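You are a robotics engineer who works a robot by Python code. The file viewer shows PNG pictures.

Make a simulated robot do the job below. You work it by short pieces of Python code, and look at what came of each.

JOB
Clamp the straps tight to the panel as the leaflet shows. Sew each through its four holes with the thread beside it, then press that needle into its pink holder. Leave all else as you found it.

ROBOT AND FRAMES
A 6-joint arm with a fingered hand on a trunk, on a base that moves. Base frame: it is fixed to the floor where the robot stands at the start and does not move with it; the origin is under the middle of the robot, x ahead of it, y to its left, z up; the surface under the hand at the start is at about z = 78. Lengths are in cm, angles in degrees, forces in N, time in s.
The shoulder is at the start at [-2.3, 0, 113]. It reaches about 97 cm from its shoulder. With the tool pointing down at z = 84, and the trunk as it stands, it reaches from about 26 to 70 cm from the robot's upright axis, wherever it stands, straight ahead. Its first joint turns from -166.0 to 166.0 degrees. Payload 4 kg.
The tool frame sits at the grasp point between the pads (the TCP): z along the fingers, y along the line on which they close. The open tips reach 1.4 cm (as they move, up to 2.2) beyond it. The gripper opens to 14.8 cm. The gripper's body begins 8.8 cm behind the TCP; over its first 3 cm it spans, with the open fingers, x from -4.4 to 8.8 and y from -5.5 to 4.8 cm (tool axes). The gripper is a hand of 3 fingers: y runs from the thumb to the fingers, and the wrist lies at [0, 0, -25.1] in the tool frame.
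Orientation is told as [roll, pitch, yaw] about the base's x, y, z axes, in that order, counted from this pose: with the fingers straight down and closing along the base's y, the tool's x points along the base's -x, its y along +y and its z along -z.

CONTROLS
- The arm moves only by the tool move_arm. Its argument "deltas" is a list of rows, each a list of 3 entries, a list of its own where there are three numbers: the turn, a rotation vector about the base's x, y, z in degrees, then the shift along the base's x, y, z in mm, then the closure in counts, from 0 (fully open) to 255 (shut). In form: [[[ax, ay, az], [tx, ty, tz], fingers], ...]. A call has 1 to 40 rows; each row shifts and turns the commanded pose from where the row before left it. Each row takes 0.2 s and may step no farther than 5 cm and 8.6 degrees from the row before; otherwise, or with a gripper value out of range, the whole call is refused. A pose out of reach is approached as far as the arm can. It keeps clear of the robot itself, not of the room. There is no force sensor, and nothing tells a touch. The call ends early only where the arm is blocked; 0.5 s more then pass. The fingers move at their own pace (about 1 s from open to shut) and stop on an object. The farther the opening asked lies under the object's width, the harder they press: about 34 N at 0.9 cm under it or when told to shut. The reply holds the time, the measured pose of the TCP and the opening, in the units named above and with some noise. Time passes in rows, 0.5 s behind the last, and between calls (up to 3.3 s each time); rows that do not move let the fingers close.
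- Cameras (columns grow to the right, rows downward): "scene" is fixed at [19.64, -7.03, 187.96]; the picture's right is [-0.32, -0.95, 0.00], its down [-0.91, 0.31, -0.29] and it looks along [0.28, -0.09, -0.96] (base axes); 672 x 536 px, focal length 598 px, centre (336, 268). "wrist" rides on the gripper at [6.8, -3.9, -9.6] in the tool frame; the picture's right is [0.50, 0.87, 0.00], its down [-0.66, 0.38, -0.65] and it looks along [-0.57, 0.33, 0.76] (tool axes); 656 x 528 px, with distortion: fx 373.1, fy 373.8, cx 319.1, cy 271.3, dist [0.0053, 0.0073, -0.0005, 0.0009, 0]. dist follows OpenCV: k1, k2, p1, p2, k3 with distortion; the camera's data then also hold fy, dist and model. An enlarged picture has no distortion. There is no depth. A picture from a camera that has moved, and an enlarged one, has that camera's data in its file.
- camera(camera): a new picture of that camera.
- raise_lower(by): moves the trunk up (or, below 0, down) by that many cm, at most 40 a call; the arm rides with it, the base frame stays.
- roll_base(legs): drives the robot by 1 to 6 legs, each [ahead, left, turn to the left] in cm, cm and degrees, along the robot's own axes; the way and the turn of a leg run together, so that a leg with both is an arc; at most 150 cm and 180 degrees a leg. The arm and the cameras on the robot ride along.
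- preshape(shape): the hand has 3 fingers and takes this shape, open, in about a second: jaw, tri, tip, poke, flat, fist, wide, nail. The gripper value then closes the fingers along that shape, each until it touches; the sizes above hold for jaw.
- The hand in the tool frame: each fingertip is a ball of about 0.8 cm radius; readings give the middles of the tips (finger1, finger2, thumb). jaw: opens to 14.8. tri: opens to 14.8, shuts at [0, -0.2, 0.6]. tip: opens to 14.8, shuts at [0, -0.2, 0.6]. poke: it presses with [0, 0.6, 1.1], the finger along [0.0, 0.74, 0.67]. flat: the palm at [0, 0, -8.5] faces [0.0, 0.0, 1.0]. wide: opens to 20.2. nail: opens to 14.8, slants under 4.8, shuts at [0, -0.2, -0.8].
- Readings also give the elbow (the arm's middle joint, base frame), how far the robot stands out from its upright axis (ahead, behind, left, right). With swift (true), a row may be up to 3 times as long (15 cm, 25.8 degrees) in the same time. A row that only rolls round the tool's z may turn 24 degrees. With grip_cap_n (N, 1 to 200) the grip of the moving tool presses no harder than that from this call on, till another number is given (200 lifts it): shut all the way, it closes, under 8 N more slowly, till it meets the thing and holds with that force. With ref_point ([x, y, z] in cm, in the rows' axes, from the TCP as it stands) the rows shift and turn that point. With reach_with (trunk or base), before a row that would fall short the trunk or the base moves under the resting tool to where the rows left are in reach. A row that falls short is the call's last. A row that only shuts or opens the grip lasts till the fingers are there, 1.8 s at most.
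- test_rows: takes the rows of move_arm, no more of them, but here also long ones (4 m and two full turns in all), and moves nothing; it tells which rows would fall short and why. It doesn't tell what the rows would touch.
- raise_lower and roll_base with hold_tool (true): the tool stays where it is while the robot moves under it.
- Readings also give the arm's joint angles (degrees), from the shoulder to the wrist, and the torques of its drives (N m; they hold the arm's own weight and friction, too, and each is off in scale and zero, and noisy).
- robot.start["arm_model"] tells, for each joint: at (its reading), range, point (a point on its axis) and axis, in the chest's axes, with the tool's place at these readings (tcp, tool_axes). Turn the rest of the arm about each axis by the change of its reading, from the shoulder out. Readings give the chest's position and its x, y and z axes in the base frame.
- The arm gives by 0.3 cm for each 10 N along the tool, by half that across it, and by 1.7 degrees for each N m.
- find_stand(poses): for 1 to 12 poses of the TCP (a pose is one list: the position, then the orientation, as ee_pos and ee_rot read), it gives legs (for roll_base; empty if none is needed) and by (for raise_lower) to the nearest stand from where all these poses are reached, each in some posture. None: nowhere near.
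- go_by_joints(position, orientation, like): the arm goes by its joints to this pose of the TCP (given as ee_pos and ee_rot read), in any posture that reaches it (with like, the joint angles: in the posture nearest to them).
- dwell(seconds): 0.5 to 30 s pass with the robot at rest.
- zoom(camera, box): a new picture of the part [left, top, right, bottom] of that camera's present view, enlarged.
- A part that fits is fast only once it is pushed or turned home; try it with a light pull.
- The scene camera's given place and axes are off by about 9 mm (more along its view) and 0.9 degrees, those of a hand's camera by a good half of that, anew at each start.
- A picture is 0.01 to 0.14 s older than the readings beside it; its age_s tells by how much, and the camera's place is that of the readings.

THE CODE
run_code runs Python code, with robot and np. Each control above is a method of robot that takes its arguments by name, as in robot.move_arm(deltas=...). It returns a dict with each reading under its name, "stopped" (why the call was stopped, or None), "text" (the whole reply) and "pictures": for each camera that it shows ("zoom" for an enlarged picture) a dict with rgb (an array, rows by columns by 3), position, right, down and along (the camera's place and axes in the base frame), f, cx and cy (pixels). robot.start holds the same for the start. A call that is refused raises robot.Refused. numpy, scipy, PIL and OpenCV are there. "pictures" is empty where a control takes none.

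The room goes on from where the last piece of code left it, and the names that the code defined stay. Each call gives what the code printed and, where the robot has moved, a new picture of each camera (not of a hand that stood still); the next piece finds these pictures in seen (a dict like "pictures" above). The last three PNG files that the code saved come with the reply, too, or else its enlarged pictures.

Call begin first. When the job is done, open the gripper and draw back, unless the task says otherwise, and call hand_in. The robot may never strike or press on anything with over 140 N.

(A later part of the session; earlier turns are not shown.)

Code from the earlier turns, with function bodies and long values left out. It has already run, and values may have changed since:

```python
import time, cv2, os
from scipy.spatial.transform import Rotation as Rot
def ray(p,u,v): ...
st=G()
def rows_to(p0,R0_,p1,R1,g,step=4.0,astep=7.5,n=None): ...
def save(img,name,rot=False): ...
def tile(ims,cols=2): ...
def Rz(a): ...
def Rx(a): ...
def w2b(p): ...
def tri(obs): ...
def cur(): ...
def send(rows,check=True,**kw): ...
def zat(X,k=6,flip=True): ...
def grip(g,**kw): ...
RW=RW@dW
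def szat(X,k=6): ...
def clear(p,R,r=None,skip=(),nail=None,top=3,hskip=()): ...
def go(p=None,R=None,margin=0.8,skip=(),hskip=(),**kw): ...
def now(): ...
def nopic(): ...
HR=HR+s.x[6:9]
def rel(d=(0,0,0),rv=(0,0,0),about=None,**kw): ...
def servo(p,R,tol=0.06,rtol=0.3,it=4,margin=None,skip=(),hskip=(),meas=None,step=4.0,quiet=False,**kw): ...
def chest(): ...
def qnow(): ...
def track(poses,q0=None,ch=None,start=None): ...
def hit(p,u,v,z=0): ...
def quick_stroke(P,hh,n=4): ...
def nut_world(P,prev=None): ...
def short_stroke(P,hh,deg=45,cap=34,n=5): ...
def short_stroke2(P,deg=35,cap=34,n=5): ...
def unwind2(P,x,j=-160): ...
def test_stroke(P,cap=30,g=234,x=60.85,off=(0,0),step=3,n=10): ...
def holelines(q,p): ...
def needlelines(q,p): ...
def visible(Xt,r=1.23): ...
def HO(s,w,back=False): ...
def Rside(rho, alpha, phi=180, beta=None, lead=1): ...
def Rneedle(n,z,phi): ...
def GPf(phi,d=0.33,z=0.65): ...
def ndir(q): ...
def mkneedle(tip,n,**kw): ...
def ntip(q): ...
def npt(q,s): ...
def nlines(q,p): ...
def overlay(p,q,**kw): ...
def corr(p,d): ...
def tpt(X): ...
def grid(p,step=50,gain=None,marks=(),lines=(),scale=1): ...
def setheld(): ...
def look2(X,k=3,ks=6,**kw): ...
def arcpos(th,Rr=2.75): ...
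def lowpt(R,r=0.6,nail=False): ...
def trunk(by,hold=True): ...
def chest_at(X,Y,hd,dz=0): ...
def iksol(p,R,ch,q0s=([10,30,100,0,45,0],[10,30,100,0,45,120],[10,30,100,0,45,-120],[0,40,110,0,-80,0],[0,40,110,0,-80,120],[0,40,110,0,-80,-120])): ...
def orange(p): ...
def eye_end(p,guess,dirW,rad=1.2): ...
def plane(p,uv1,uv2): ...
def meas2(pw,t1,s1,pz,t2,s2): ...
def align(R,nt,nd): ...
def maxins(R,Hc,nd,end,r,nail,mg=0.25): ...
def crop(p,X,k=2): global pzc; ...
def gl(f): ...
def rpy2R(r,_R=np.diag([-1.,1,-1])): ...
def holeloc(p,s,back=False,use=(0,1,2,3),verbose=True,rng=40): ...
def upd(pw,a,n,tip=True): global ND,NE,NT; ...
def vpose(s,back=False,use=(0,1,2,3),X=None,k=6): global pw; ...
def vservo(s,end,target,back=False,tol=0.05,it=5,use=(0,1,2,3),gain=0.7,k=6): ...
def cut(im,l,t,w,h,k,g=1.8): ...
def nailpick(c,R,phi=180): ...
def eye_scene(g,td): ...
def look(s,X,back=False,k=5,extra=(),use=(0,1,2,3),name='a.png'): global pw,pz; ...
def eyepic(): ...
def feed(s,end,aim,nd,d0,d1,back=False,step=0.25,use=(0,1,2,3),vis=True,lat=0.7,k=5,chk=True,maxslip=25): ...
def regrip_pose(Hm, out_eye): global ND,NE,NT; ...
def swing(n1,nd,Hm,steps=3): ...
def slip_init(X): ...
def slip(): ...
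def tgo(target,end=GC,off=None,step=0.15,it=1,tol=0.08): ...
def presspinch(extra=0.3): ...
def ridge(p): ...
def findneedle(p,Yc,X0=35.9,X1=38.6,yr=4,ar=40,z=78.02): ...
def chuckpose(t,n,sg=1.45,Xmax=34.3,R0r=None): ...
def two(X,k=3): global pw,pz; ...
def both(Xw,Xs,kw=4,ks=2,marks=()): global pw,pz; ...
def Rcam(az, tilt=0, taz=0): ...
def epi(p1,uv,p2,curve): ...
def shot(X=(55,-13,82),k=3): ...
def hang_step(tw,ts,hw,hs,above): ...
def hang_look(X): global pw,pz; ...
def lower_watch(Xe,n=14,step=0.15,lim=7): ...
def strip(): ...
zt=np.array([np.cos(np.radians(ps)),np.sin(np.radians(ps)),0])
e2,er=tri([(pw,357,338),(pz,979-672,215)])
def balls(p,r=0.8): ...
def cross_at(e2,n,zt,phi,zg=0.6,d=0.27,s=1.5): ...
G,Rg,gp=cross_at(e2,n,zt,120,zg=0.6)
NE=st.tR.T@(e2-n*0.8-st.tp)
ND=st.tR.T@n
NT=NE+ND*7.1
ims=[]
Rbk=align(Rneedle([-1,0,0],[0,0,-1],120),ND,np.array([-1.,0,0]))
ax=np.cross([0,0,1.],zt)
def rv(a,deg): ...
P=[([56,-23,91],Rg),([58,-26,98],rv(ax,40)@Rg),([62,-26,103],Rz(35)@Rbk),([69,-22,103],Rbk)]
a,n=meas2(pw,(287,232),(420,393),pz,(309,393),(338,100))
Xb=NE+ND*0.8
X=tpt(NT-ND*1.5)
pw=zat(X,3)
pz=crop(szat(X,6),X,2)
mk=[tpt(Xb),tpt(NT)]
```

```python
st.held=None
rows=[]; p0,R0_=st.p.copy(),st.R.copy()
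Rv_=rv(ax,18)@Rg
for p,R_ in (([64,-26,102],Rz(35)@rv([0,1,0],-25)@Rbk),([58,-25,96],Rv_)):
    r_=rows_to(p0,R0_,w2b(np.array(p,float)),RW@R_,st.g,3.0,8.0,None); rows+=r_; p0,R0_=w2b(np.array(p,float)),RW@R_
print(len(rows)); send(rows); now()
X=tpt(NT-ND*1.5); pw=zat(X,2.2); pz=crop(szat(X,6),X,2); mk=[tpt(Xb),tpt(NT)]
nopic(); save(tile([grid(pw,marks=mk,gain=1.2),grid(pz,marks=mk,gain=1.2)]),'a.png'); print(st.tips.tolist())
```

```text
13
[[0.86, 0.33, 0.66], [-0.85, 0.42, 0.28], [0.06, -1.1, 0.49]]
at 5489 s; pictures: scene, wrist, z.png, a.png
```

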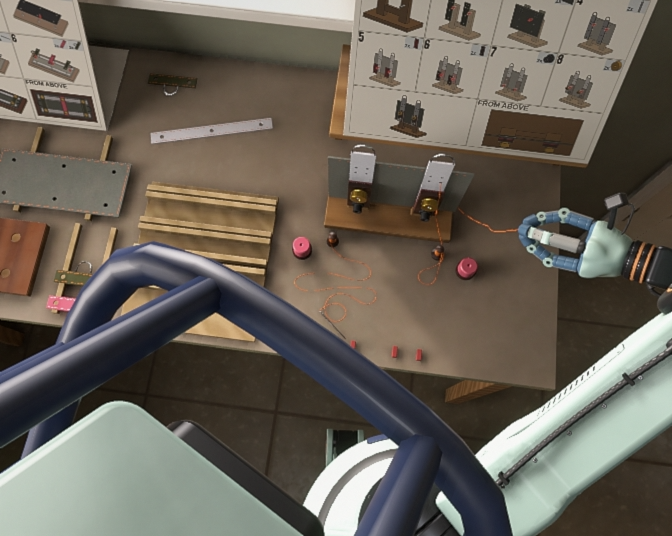

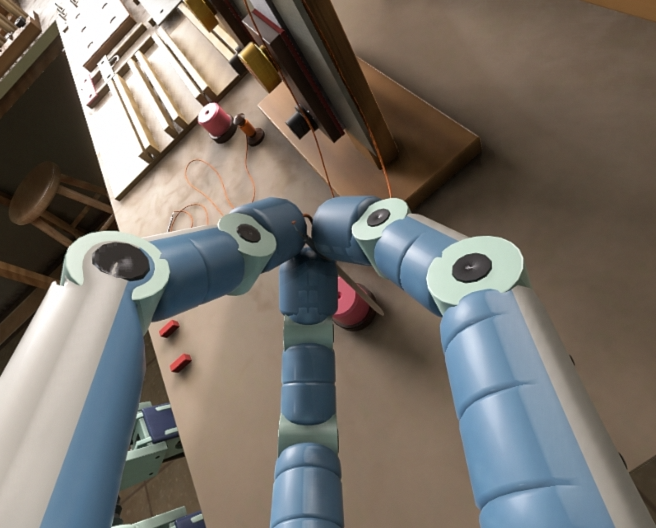

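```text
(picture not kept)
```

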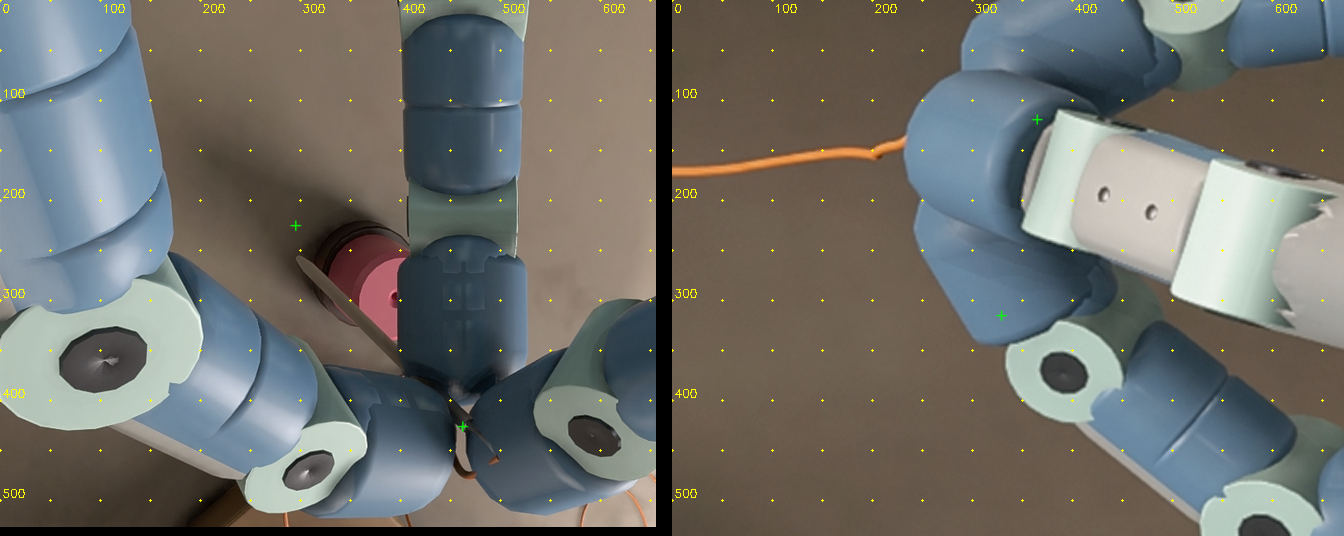

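```python
def tip_on_ray(p,uv,B,L,guess):
    o,d=ray(p,*uv); w=o-B; b=w@d; c=w@w-L*L; s=[-b+k*np.sqrt(max(b*b-c,0)) for k in(1,-1)]; return min((o+d*x for x in s),key=lambda x:np.linalg.norm(x-guess))
t=tip_on_ray(pw,(297,257),tpt(Xb),6.3,tpt(NT)); n=(t-tpt(Xb))/6.3; upd(pw,t,n); print(NT,ND,n.round(3))
Rv_=align(st.tR,ND,np.array([0,0,-1.])); st.held=None
go(HR+[0,0,2.0]-Rv_@NT,Rv_,quiet=True,step=1.5,margin=0.5); servo(HR+[0,0,0.7]-Rv_@NT,Rv_,tol=0.1,it=1,step=0.5)
X=HR+[0,0,1]; pw=zat(X,4); pz=crop(szat(X,6),X,3); mk=[tpt(NT),HR]
nopic(); save(tile([grid(pw,marks=mk,gain=1.2),grid(pz,marks=mk,gain=1.2)]),'a.png'); print(st.tips.tolist())
```

```text
[-2.399  4.911  1.806] [-0.474  0.842  0.257] [-0.03  -0.136 -0.99 ]
servo 1 at [ 54.87 -19.08  87.78] err [0.13 0.   0.04] [-0.04 -0.13 -0.08] w 0.68
[[0.86, 0.33, 0.66], [-0.85, 0.42, 0.28], [0.06, -1.1, 0.49]]
at 5497 s; pictures: scene, wrist, z.png, a.png
```

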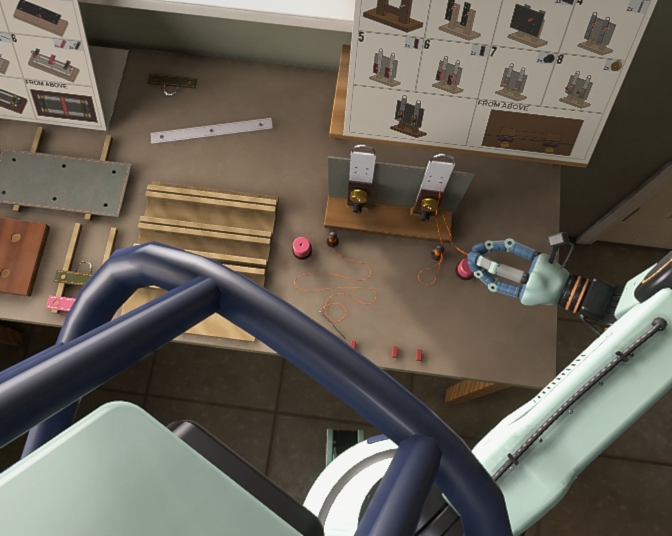

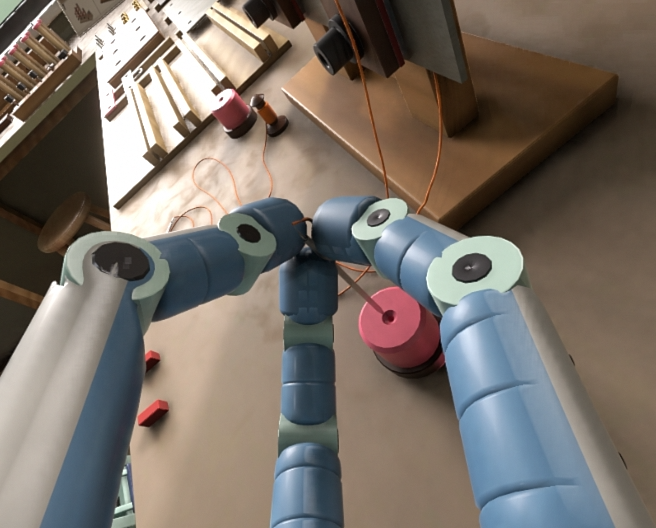

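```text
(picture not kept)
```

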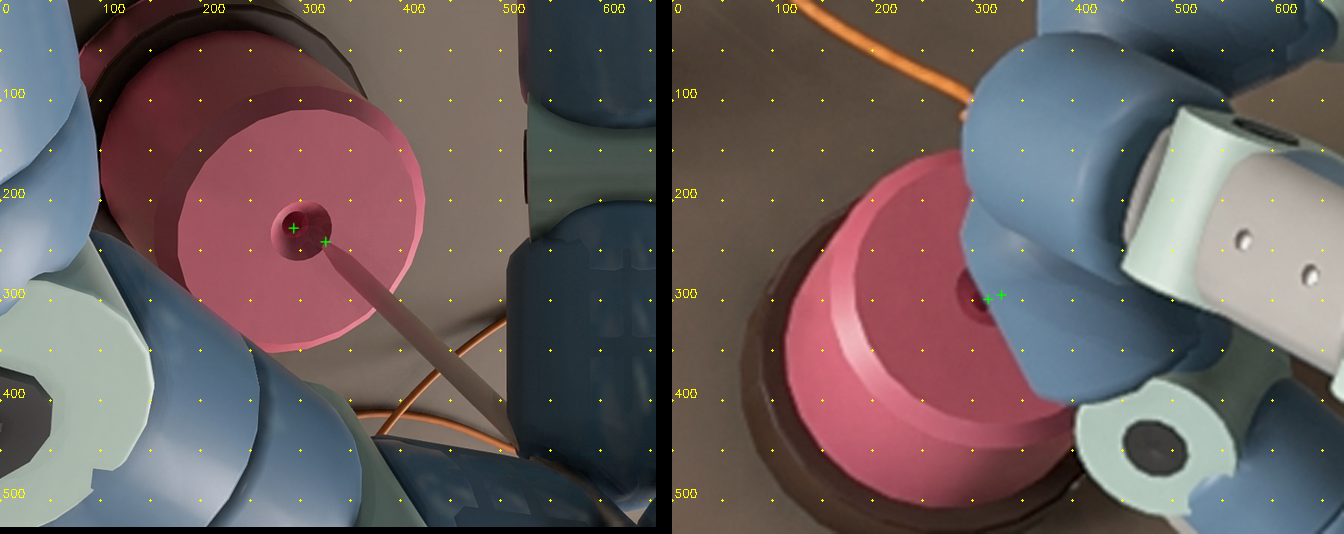

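```python
h=hit(pw,302,230,81.39); t=tpt(NT); d=h-t; print(d.round(2))
rel([d[0],d[1],0],step=0.1); rel([0,0,d[2]-0.3],step=0.15); now(); a=grid(zat(HR+[0,0,1],4),marks=[tpt(NT)])
rel([0,0,-1.2],step=0.15); now(); b=grid(zat(HR+[0,0,2],3),marks=[tpt(NT),tpt(Xb)])
nopic(); save(tile([a,b]),'a.png')
```

```text
[ 0.09  0.09 -0.65]
at 5506 s; pictures: scene, wrist, z.png, a.png
```

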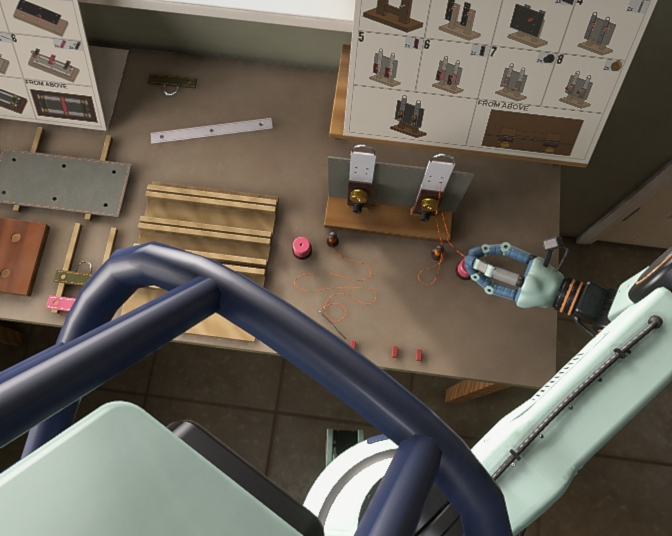

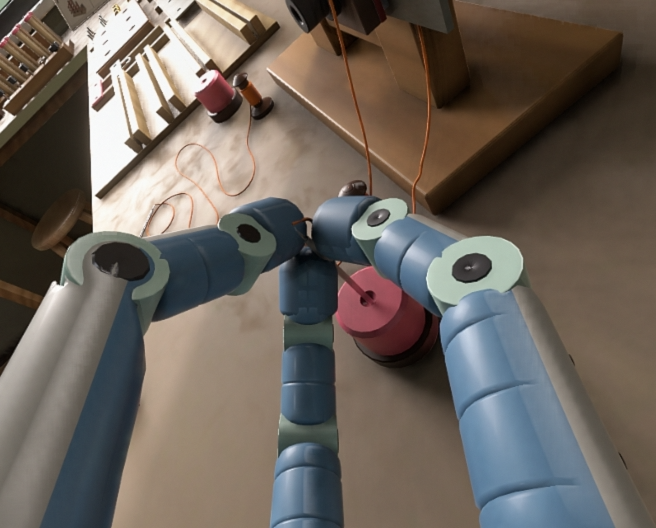

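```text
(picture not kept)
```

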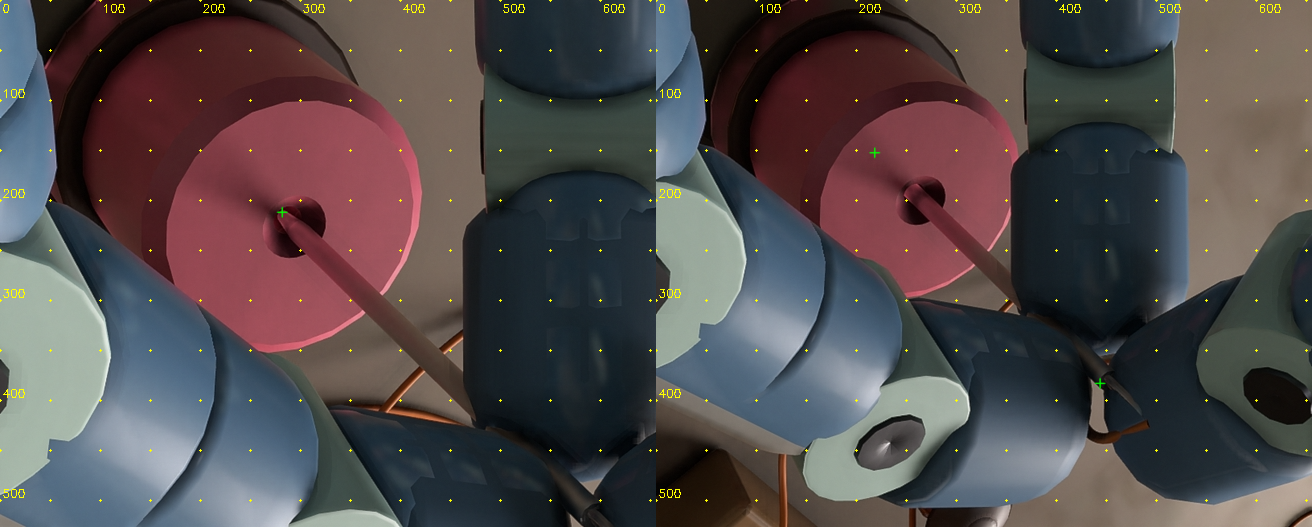

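```python
grip(222,grip_cap_n=2); robot.dwell(seconds=0.7); now(); a=grid(zat(HR+[0,0,3],3))
G=np.array([55.4,-18.85,84.3]); Rg=Rneedle([0,0,-1],zt,120); go(cur()[0]-zt*1.9,quiet=True,step=0.5,margin=0.1); go(G-Rg@gp-zt*2.0+[0,0,0.2],Rg,quiet=True,step=0.5,margin=0.1); robot.dwell(seconds=1); now()
X=G; pw=zat(X,3.5); pz=crop(szat(X,6),X,3); mk=[G,HR]
nopic(); save(tile([grid(pw,marks=mk,gain=1.2),grid(pz,marks=mk,gain=1.2),a]),'a.png'); print(st.tips.tolist())
```

```text
[[1.51, 0.81, 0.6], [-1.5, 0.94, 0.53], [-0.02, -1.69, 0.53]]
at 5517 s; pictures: scene, wrist, z.png, a.png
```

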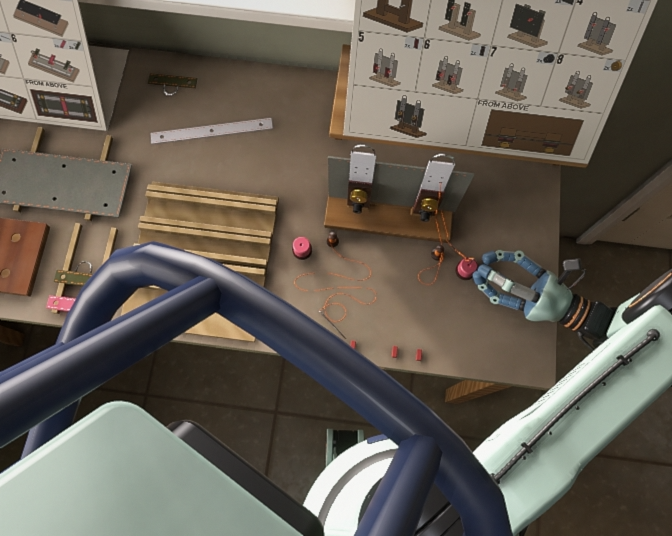

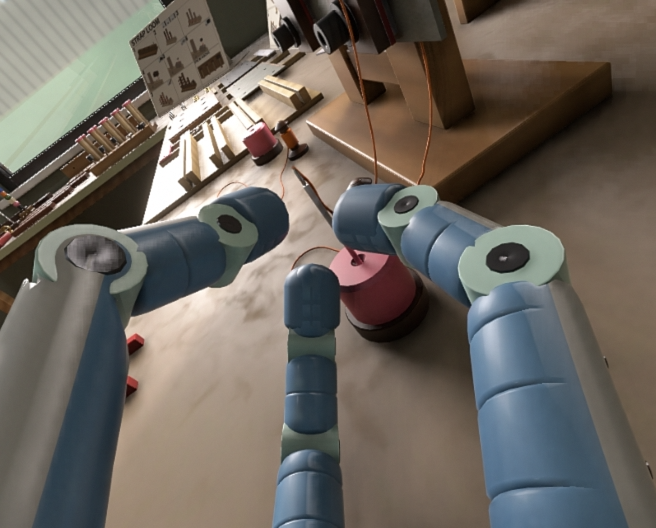

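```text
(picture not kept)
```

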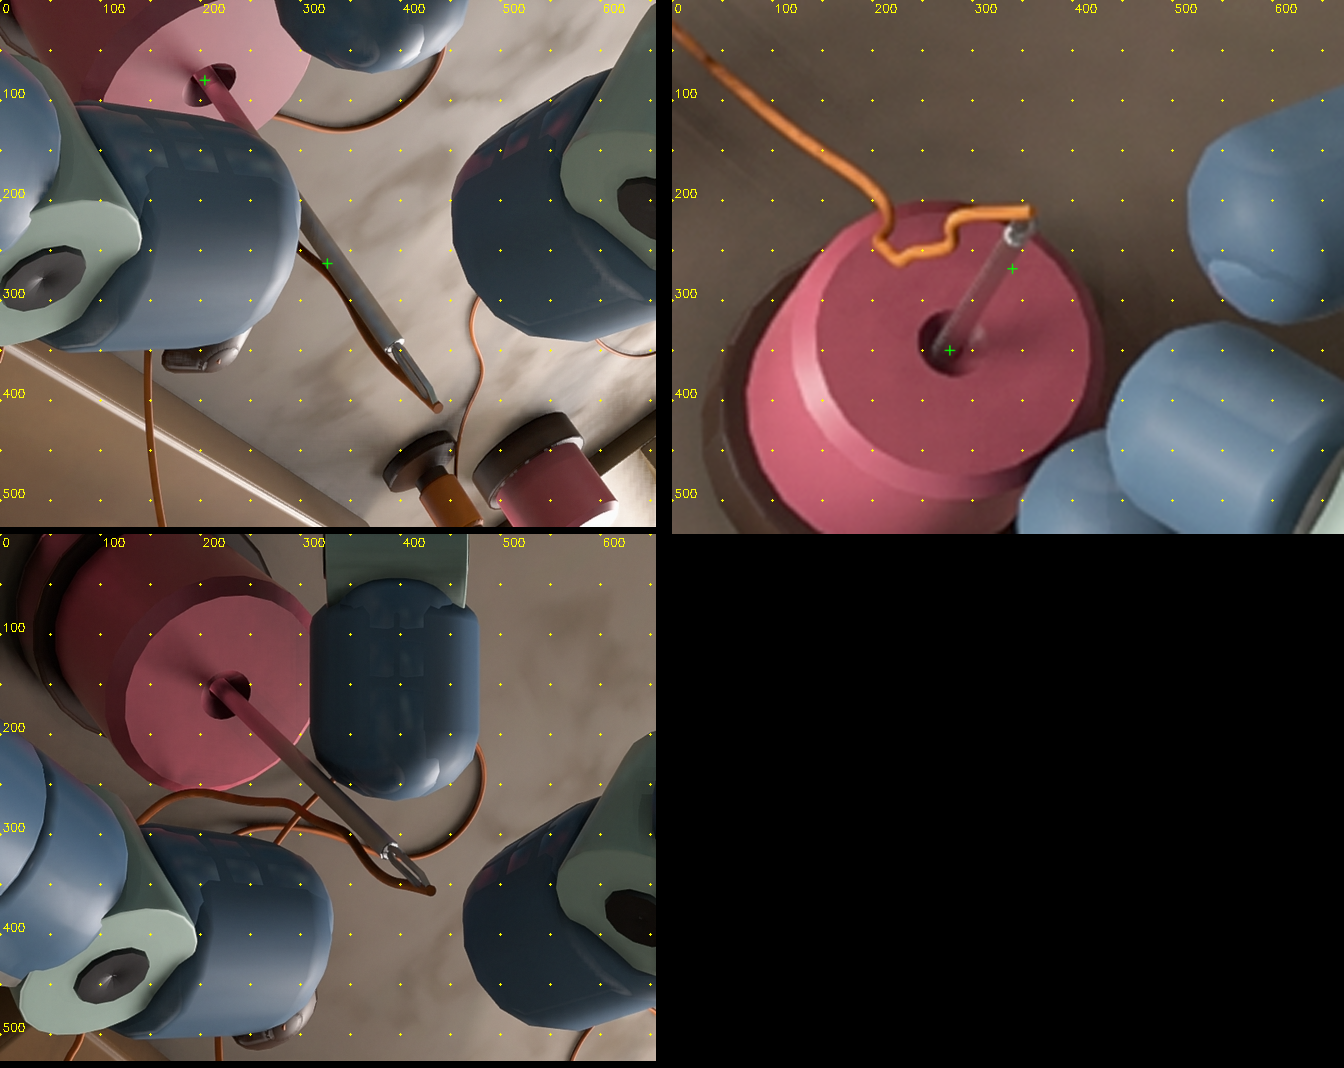

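```python
def meas_stand(bw,bs,hw,hs):
    e2,er=tri([(pw,*bw),(pz,*bs)]); h,er2=tri([(pw,*hw),(pz,*hs)]); n=(h-e2)/np.linalg.norm(h-e2); print(e2.round(2),er,h.round(2),er2,n.round(3),'lean along tool z %.1f'%np.degrees(np.arcsin(n@zt))); return e2,h,n
e2,h,n=meas_stand((395,346),(346,232),(209,85),(279,343))
grip(230,grip_cap_n=2)
G,Rg,gp=cross_at(e2,n,zt,120,zg=0.56,s=1.9); pg=G-Rg@gp; print(clear(pg,Rg,r=1.55))
servo(pg-Rg[:,2]*1.5,Rg,tol=0.08,it=2,step=0.5,quiet=True); servo(pg,Rg,tol=0.04,it=6,step=0.4); print('G in tool',(st.tR.T@(G-st.tp)).round(2))
ims=[grid(zat(G,4),marks=[e2,G],gain=1.2)]
grip(246,grip_cap_n=2); robot.dwell(seconds=0.5); now(); print(st.tips.tolist(),st.last['grip_width']); ims.append(grid(zat(G,4),marks=[e2,G,h],gain=1.2))
nopic(); save(tile(ims),'a.png')
```

```text
[ 55.34 -18.65  85.44] [0.051, 0.051] [ 55.43 -18.86  81.49] [0.026, 0.026] [ 0.022 -0.052 -0.998] lean along tool z -2.4
[(0.05, 'holdR', 'f21'), (1.6, 'table', 'f21'), (4.24, 'spoolR', 'f2tip')]
servo 6 at [ 54.87 -19.06  84.38] err [ 0.06 -0.08 -0.02] [-0.03  0.01  0.04] w 1.52
G in tool [0.29 0.2  0.5 ]
[[0.91, 0.45, 0.56], [-0.91, 0.52, 0.5], [0.07, -1.03, 0.51]] 0.7
at 5535 s; pictures: scene, wrist, z.png, a.png
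```

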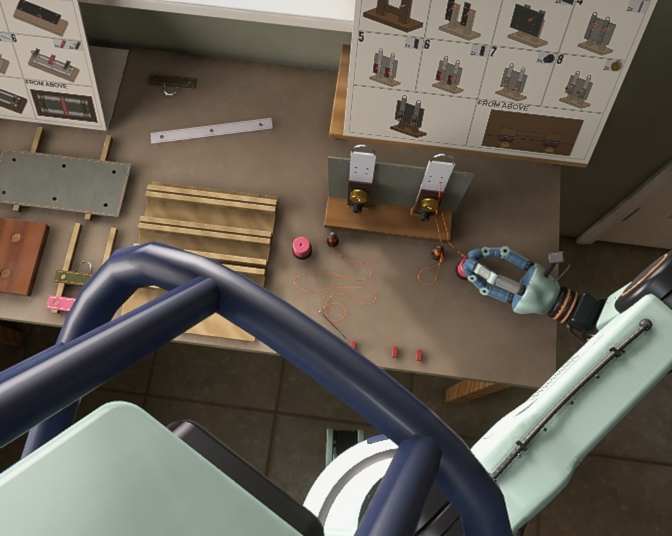

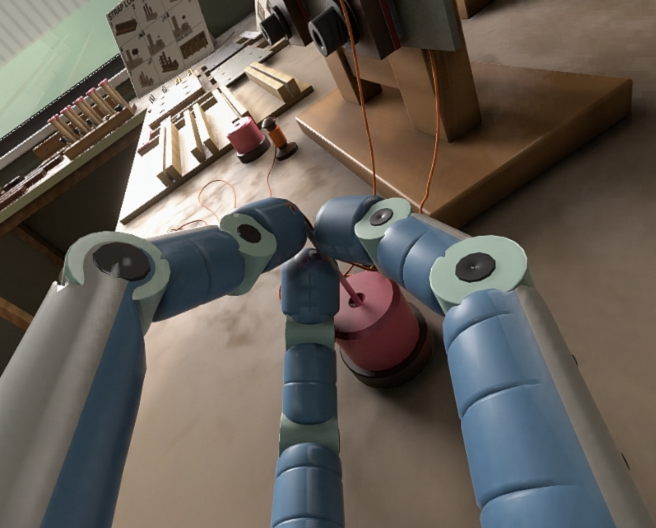

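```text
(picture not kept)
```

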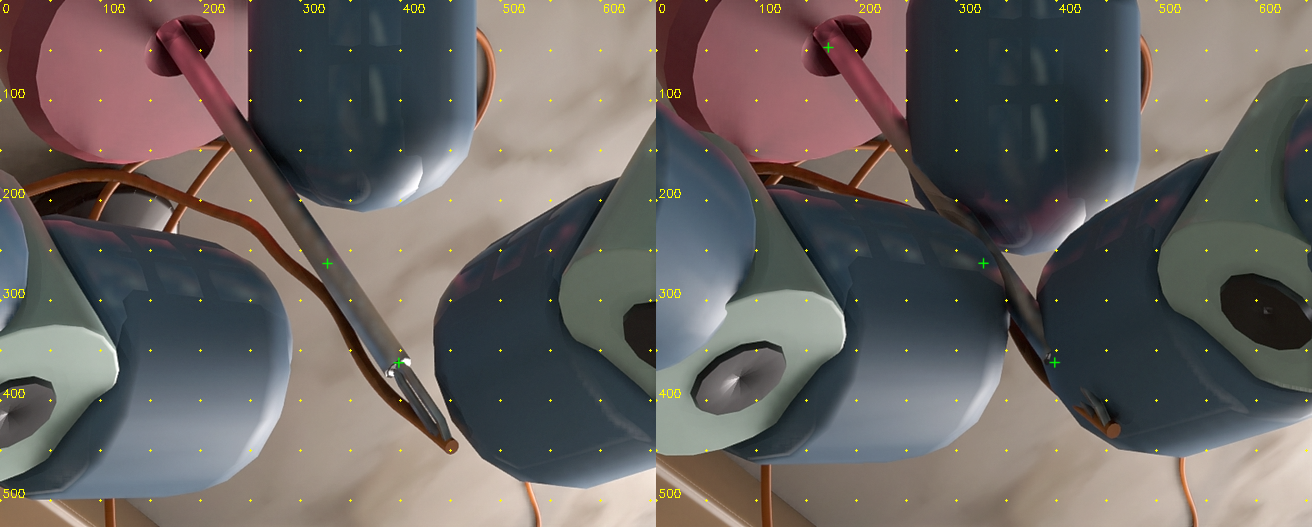

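```python
NE=st.tR.T@(e2-n*0.8-st.tp); ND=st.tR.T@n; NT=NE+ND*7.1; Xb=NE+ND*0.8
grip(255,grip_cap_n=4); robot.dwell(seconds=0.7); now(); print(st.tips.tolist(),st.last['grip_width']); ims=[grid(zat(G,4),marks=[e2,G,h],gain=1.2)]
rel(-n*1.0,step=0.15); now(); print(st.tips.tolist()); ims.append(grid(zat(tpt(gp),4),marks=[tpt(Xb),tpt(NE)],gain=1.2))
nopic(); save(tile(ims),'a.png')
```

```text
[[0.94, 0.48, 0.46], [-0.86, 0.37, 0.52], [0.05, -0.88, 0.49]] 0.58
[[0.94, 0.48, 0.46], [-0.82, 0.41, 0.35], [0.05, -0.88, 0.49]]
at 5543 s; pictures: scene, wrist, z.png, a.png
```

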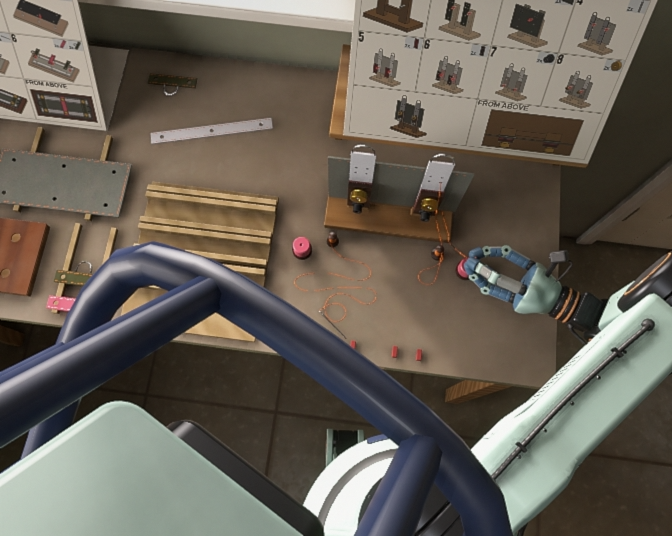

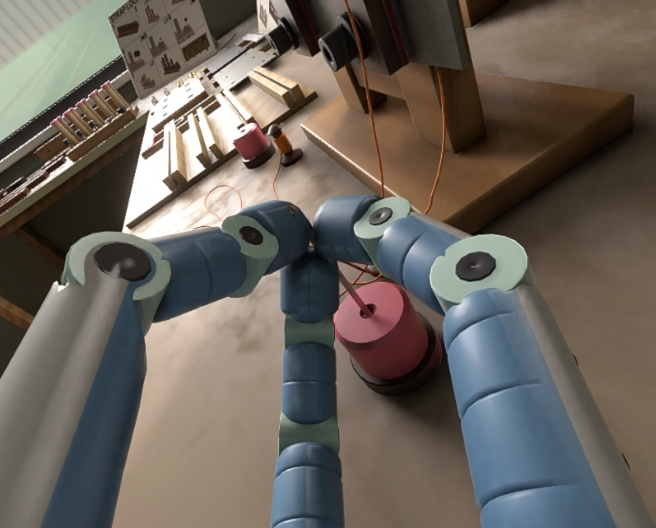

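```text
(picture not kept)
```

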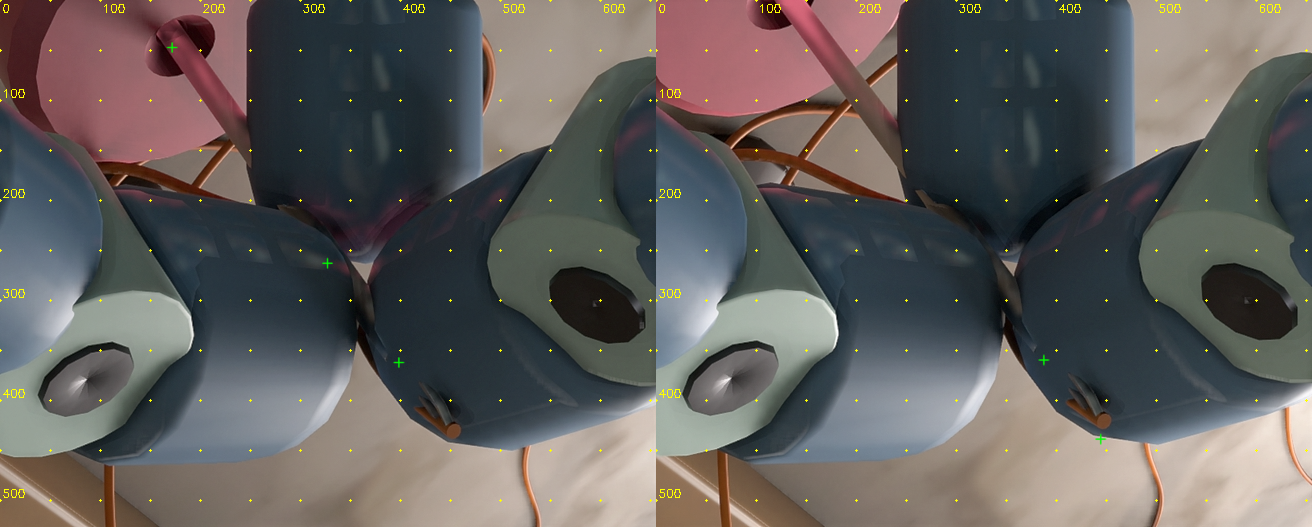

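```python
def tipshot(X=None,k=6):
    eyepic.X=np.array(NT-ND*0.6 if X is None else X); im=eyepic()[132:396,178:478].copy(); cv2.drawMarker(im,(150,132),(0,255,0),cv2.MARKER_CROSS,8); return im
rel(-n*2.0,step=0.2); ims=[tipshot()]
setheld()
Rbk=align(Rneedle([-1,0,0],[0,0,-1],120),ND,np.array([-1.,0,0]))
P=[([56,-23,91],Rg),([58,-26,98],rv(ax,40)@Rg),([62,-26,103],Rz(35)@Rbk),([69,-22,103],Rbk)]
for p,R_ in P: go(p,R_,quiet=True,step=0.8,astep=3,margin=0.3); ims.append(tipshot())
robot.dwell(seconds=3); ims.append(tipshot())
now(); X=tpt(NT-ND*1.5); pw=zat(X,3); pz=crop(szat(X,6),X,2); mk=[tpt(Xb),tpt(NT)]
nopic(); save(tile([grid(pw,marks=mk,gain=1.2),grid(pz,marks=mk,gain=1.2)]),'a.png'); save(tile(ims,6),'b.png'); print(st.tips.tolist(),qnow())
```

```text
[[0.88, 0.48, 0.49], [-0.69, 0.28, 0.36], [-0.04, -0.76, 0.46]] [ 13.8  31.7  85.5   1.1  57.5 137.9]
at 5567 s; pictures: scene, wrist, z.png, a.png, b.png
```

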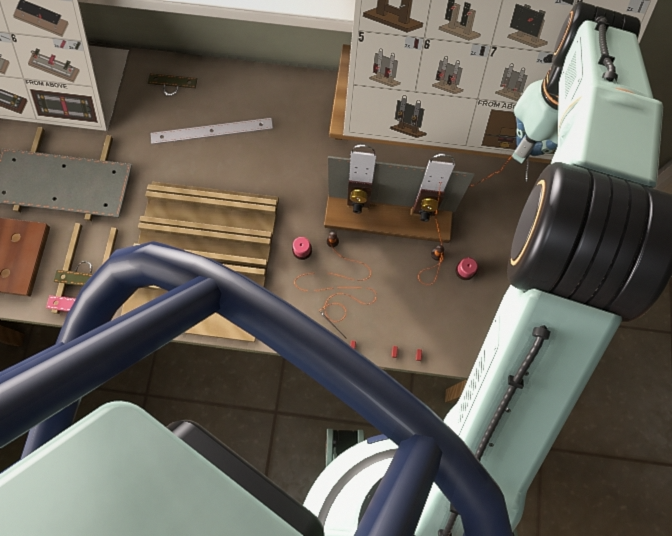

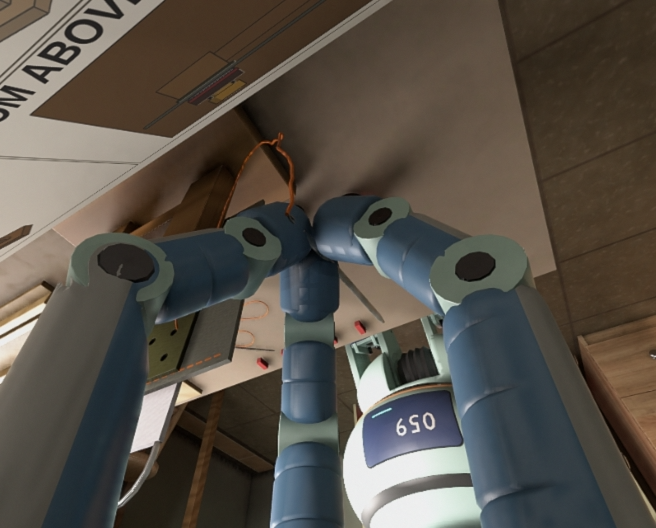

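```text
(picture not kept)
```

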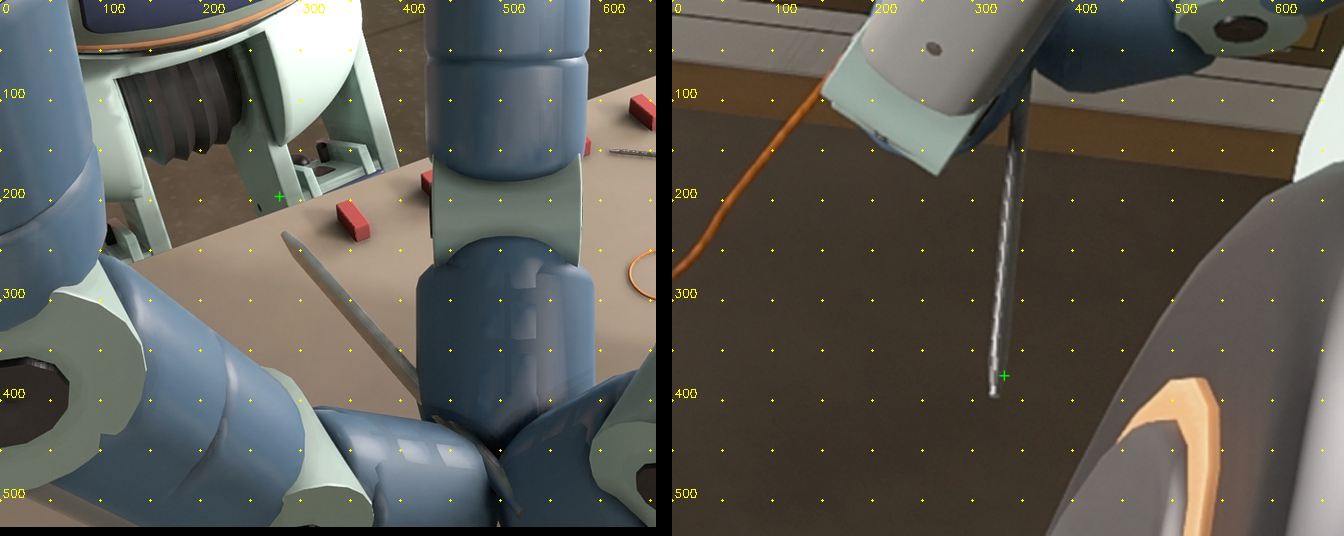

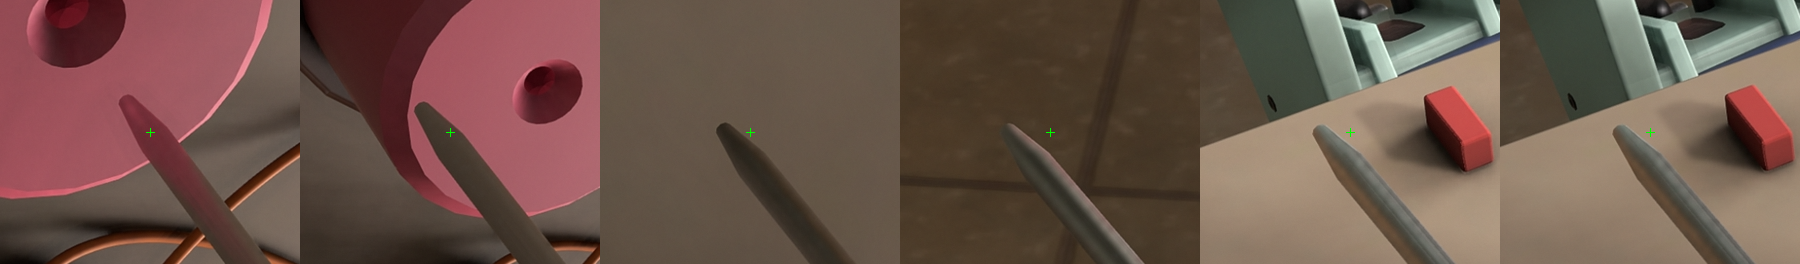

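```python
a,n=meas2(pw,(283,233),(415,385),pz,(321,398),(347,110)); upd(pw,a,n); print(NT,NE,ND); Xb=NE+ND*0.8
aim=HO('R','LI',True)+[0,0.05,0]
def ndv(up): return np.array([-np.cos(np.radians(up)),0,np.sin(np.radians(up))])
h_=st.held; st.held=None
for up in (-6,-3,0,4,8):
    R_=align(Rneedle([-1,0,0],[0,0,-1],120),ND,ndv(up)); print('up',up,'tilt %.1f'%np.degrees(np.arcsin(-R_[0,2])),[ (d,clear(aim+ndv(up)*d-R_@NT,R_,r=0.8,top=1)[0]) for d in (-0.5,0,1.0,1.7)])
st.held=h_
```

```text
end [ 63.538 -22.688 101.653] [0.015, 0.015] dir [-0.986 -0.004 -0.165] | tool [-2.27  4.74  1.14] [-0.488  0.857  0.167]
[-2.274  4.739  1.144] [ 1.189 -1.344 -0.041] [-0.488  0.857  0.167]
up -6 tilt 3.6 [(-0.5, (0.1, 'leaflet', 'cam')), (0, (0.53, 'leaflet', 'cam')), (1.0, (0.88, 'PJ', 'f21')), (1.7, (0.25, 'PJ', 'f21'))]
up -3 tilt 6.6 [(-0.5, (-0.73, 'leaflet', 'cam')), (0, (-0.28, 'leaflet', 'cam')), (1.0, (0.61, 'leaflet', 'cam')), (1.7, (0.41, 'PJ', 'f21'))]
up 0 tilt 9.6 [(-0.5, (-1.53, 'leaflet', 'cam')), (0, (-1.07, 'leaflet', 'cam')), (1.0, (-0.15, 'leaflet', 'cam')), (1.7, (0.49, 'leaflet', 'cam'))]
up 4 tilt 13.6 [(-0.5, (-2.55, 'leaflet', 'cam')), (0, (-2.08, 'leaflet', 'cam')), (1.0, (-1.14, 'leaflet', 'cam')), (1.7, (-0.48, 'leaflet', 'cam'))]
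up 8 tilt 17.6 [(-0.5, (-3.52, 'leaflet', 'cam')), (0, (-3.04, 'leaflet', 'cam')), (1.0, (-2.08, 'leaflet', 'cam')), (1.7, (-1.41, 'leaflet', 'cam'))]
at 5567 s; pictures: none, as the robot has not moved
```

```python
def bpose(d,Hm,up,roll_,phi=120):
    nd_=ndv(up); R_=align(Rx(-roll_)@Rneedle([-1,0,0],[0,0,-1],phi),ND,nd_); return Hm+nd_*(d-0.45)-R_@NT,R_
Hm=HO('R','LI',True)+[-0.45,0.03,0]
h_=st.held; st.held=None
for d,up,ro in ((-0.5,-6,15),(0,-6,15),(0.6,-4,8),(1.0,-2,2),(1.7,0,0)):
    p,R_=bpose(d,Hm,up,ro); print(d,clear(p,R_,r=0.8,top=2),iksol(p,R_,chest())[:1])
st.held=h_
p,R_=bpose(-0.5,Hm,-6,15)
go([p[0]-0.3,-20,106],R_,quiet=True,step=0.8,astep=3,margin=0.3); go([p[0]+0.0,p[1],106],R_,quiet=True,step=0.8,margin=0.2); go(p+[0,0,1.0],R_,quiet=True,step=0.6,margin=0.1)
servo(p,R_,tol=0.08,it=2,step=0.3)
X=tpt(NT-ND*0.3); pw=zat(X,4.5); pw2=holeloc(pw,'R',True); mk=lambda p:[p['tp']+p['tR']@NT,HO('R','LI',True),HO('R','UI',True),HO('R','LO',True),HO('R','UO',True)]
nopic(); save(tile([grid(pw,marks=mk(pw),gain=1.5),grid(pw2,marks=mk(pw2),gain=1.5)]),'a.png'); print(st.tips.tolist())
```

```text
-0.5 [(0.52, 'leaflet', 'cam'), (2.02, 'PJ', 'f21')] [([-7.0, 40.0, 80.0, -16.0, 62.0, 170.0], 2)]
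0 [(0.96, 'leaflet', 'cam'), (1.53, 'PJ', 'f21')] [([-7.0, 39.0, 81.0, -16.0, 62.0, 171.0], 1)]
0.6 [(0.78, 'leaflet', 'cam'), (1.18, 'PJ', 'f21')] [([-4.0, 39.0, 82.0, -9.0, 61.0, 162.0], 10)]
1.0 [(0.43, 'leaflet', 'cam'), (1.07, 'PJ', 'f21')] [([-2.0, 39.0, 81.0, -2.0, 62.0, 155.0], 17)]
1.7 [(0.49, 'leaflet', 'cam'), (0.58, 'PJ', 'f21')] [([-1.0, 39.0, 81.0, 0.0, 64.0, 153.0], 19)]
servo 2 at [70.41 -7.85 98.33] err [-0.07 -0.07  0.  ] [-0.01 -0.03 -0.08] w 0.02
holeloc [ 0.029 -0.013  0.056] score 0.023 (3, 2)
[[0.51, 0.34, 0.88], [-0.46, 0.38, 0.79], [-0.04, -0.61, 0.79]]
at 5582 s; pictures: scene, wrist, z.png, a.png
```

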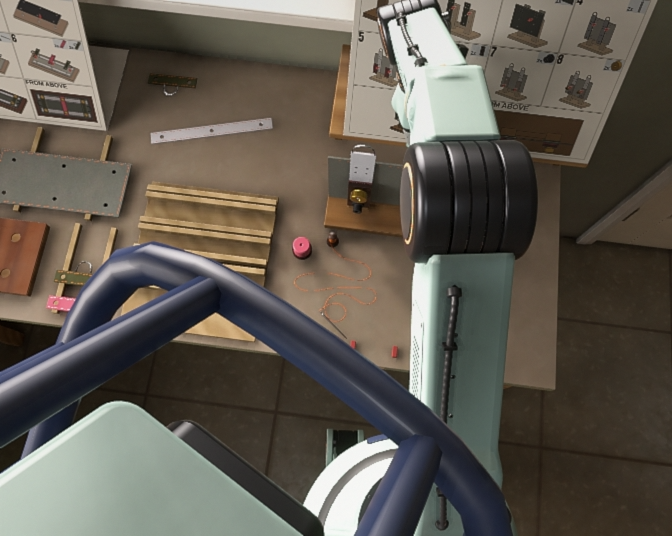

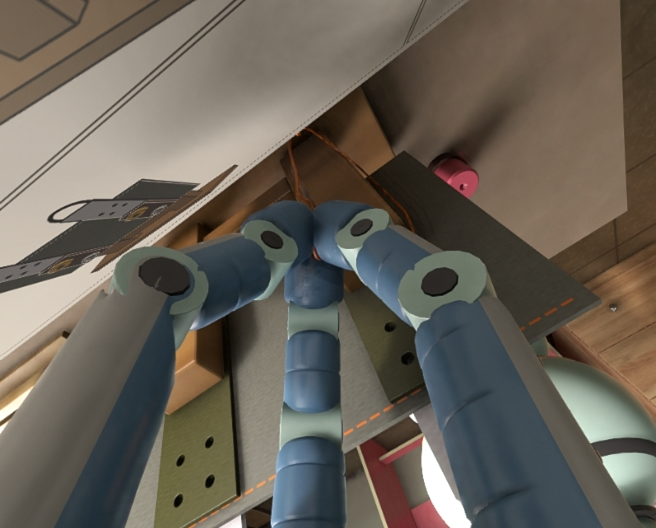

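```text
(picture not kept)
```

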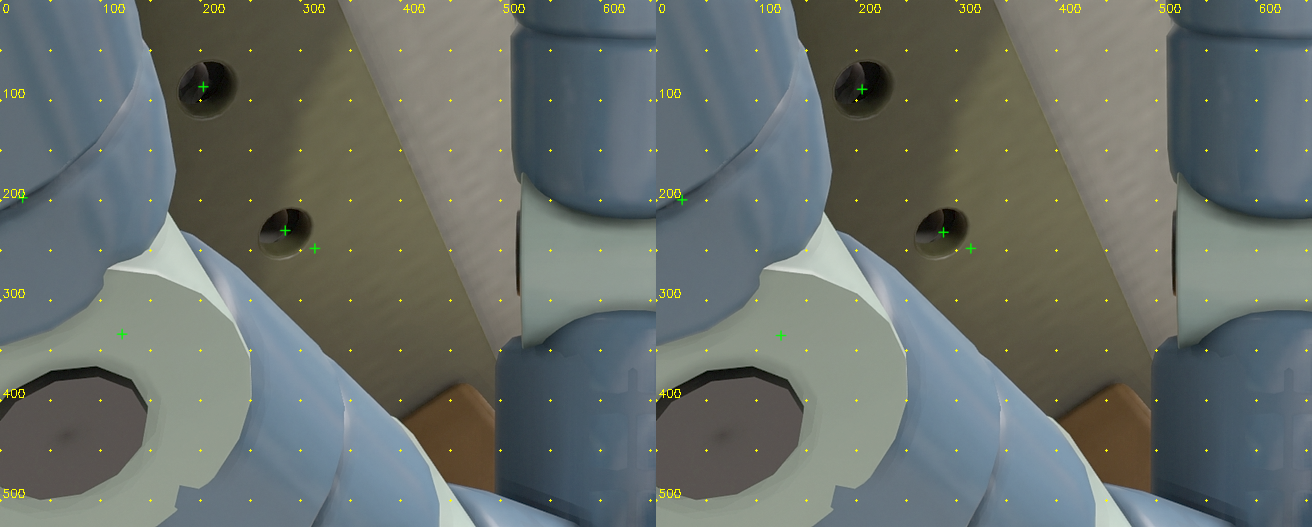

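```python
import inspect
st.held=None
```

```text
at 5582 s; pictures: none, as the robot has not moved
```

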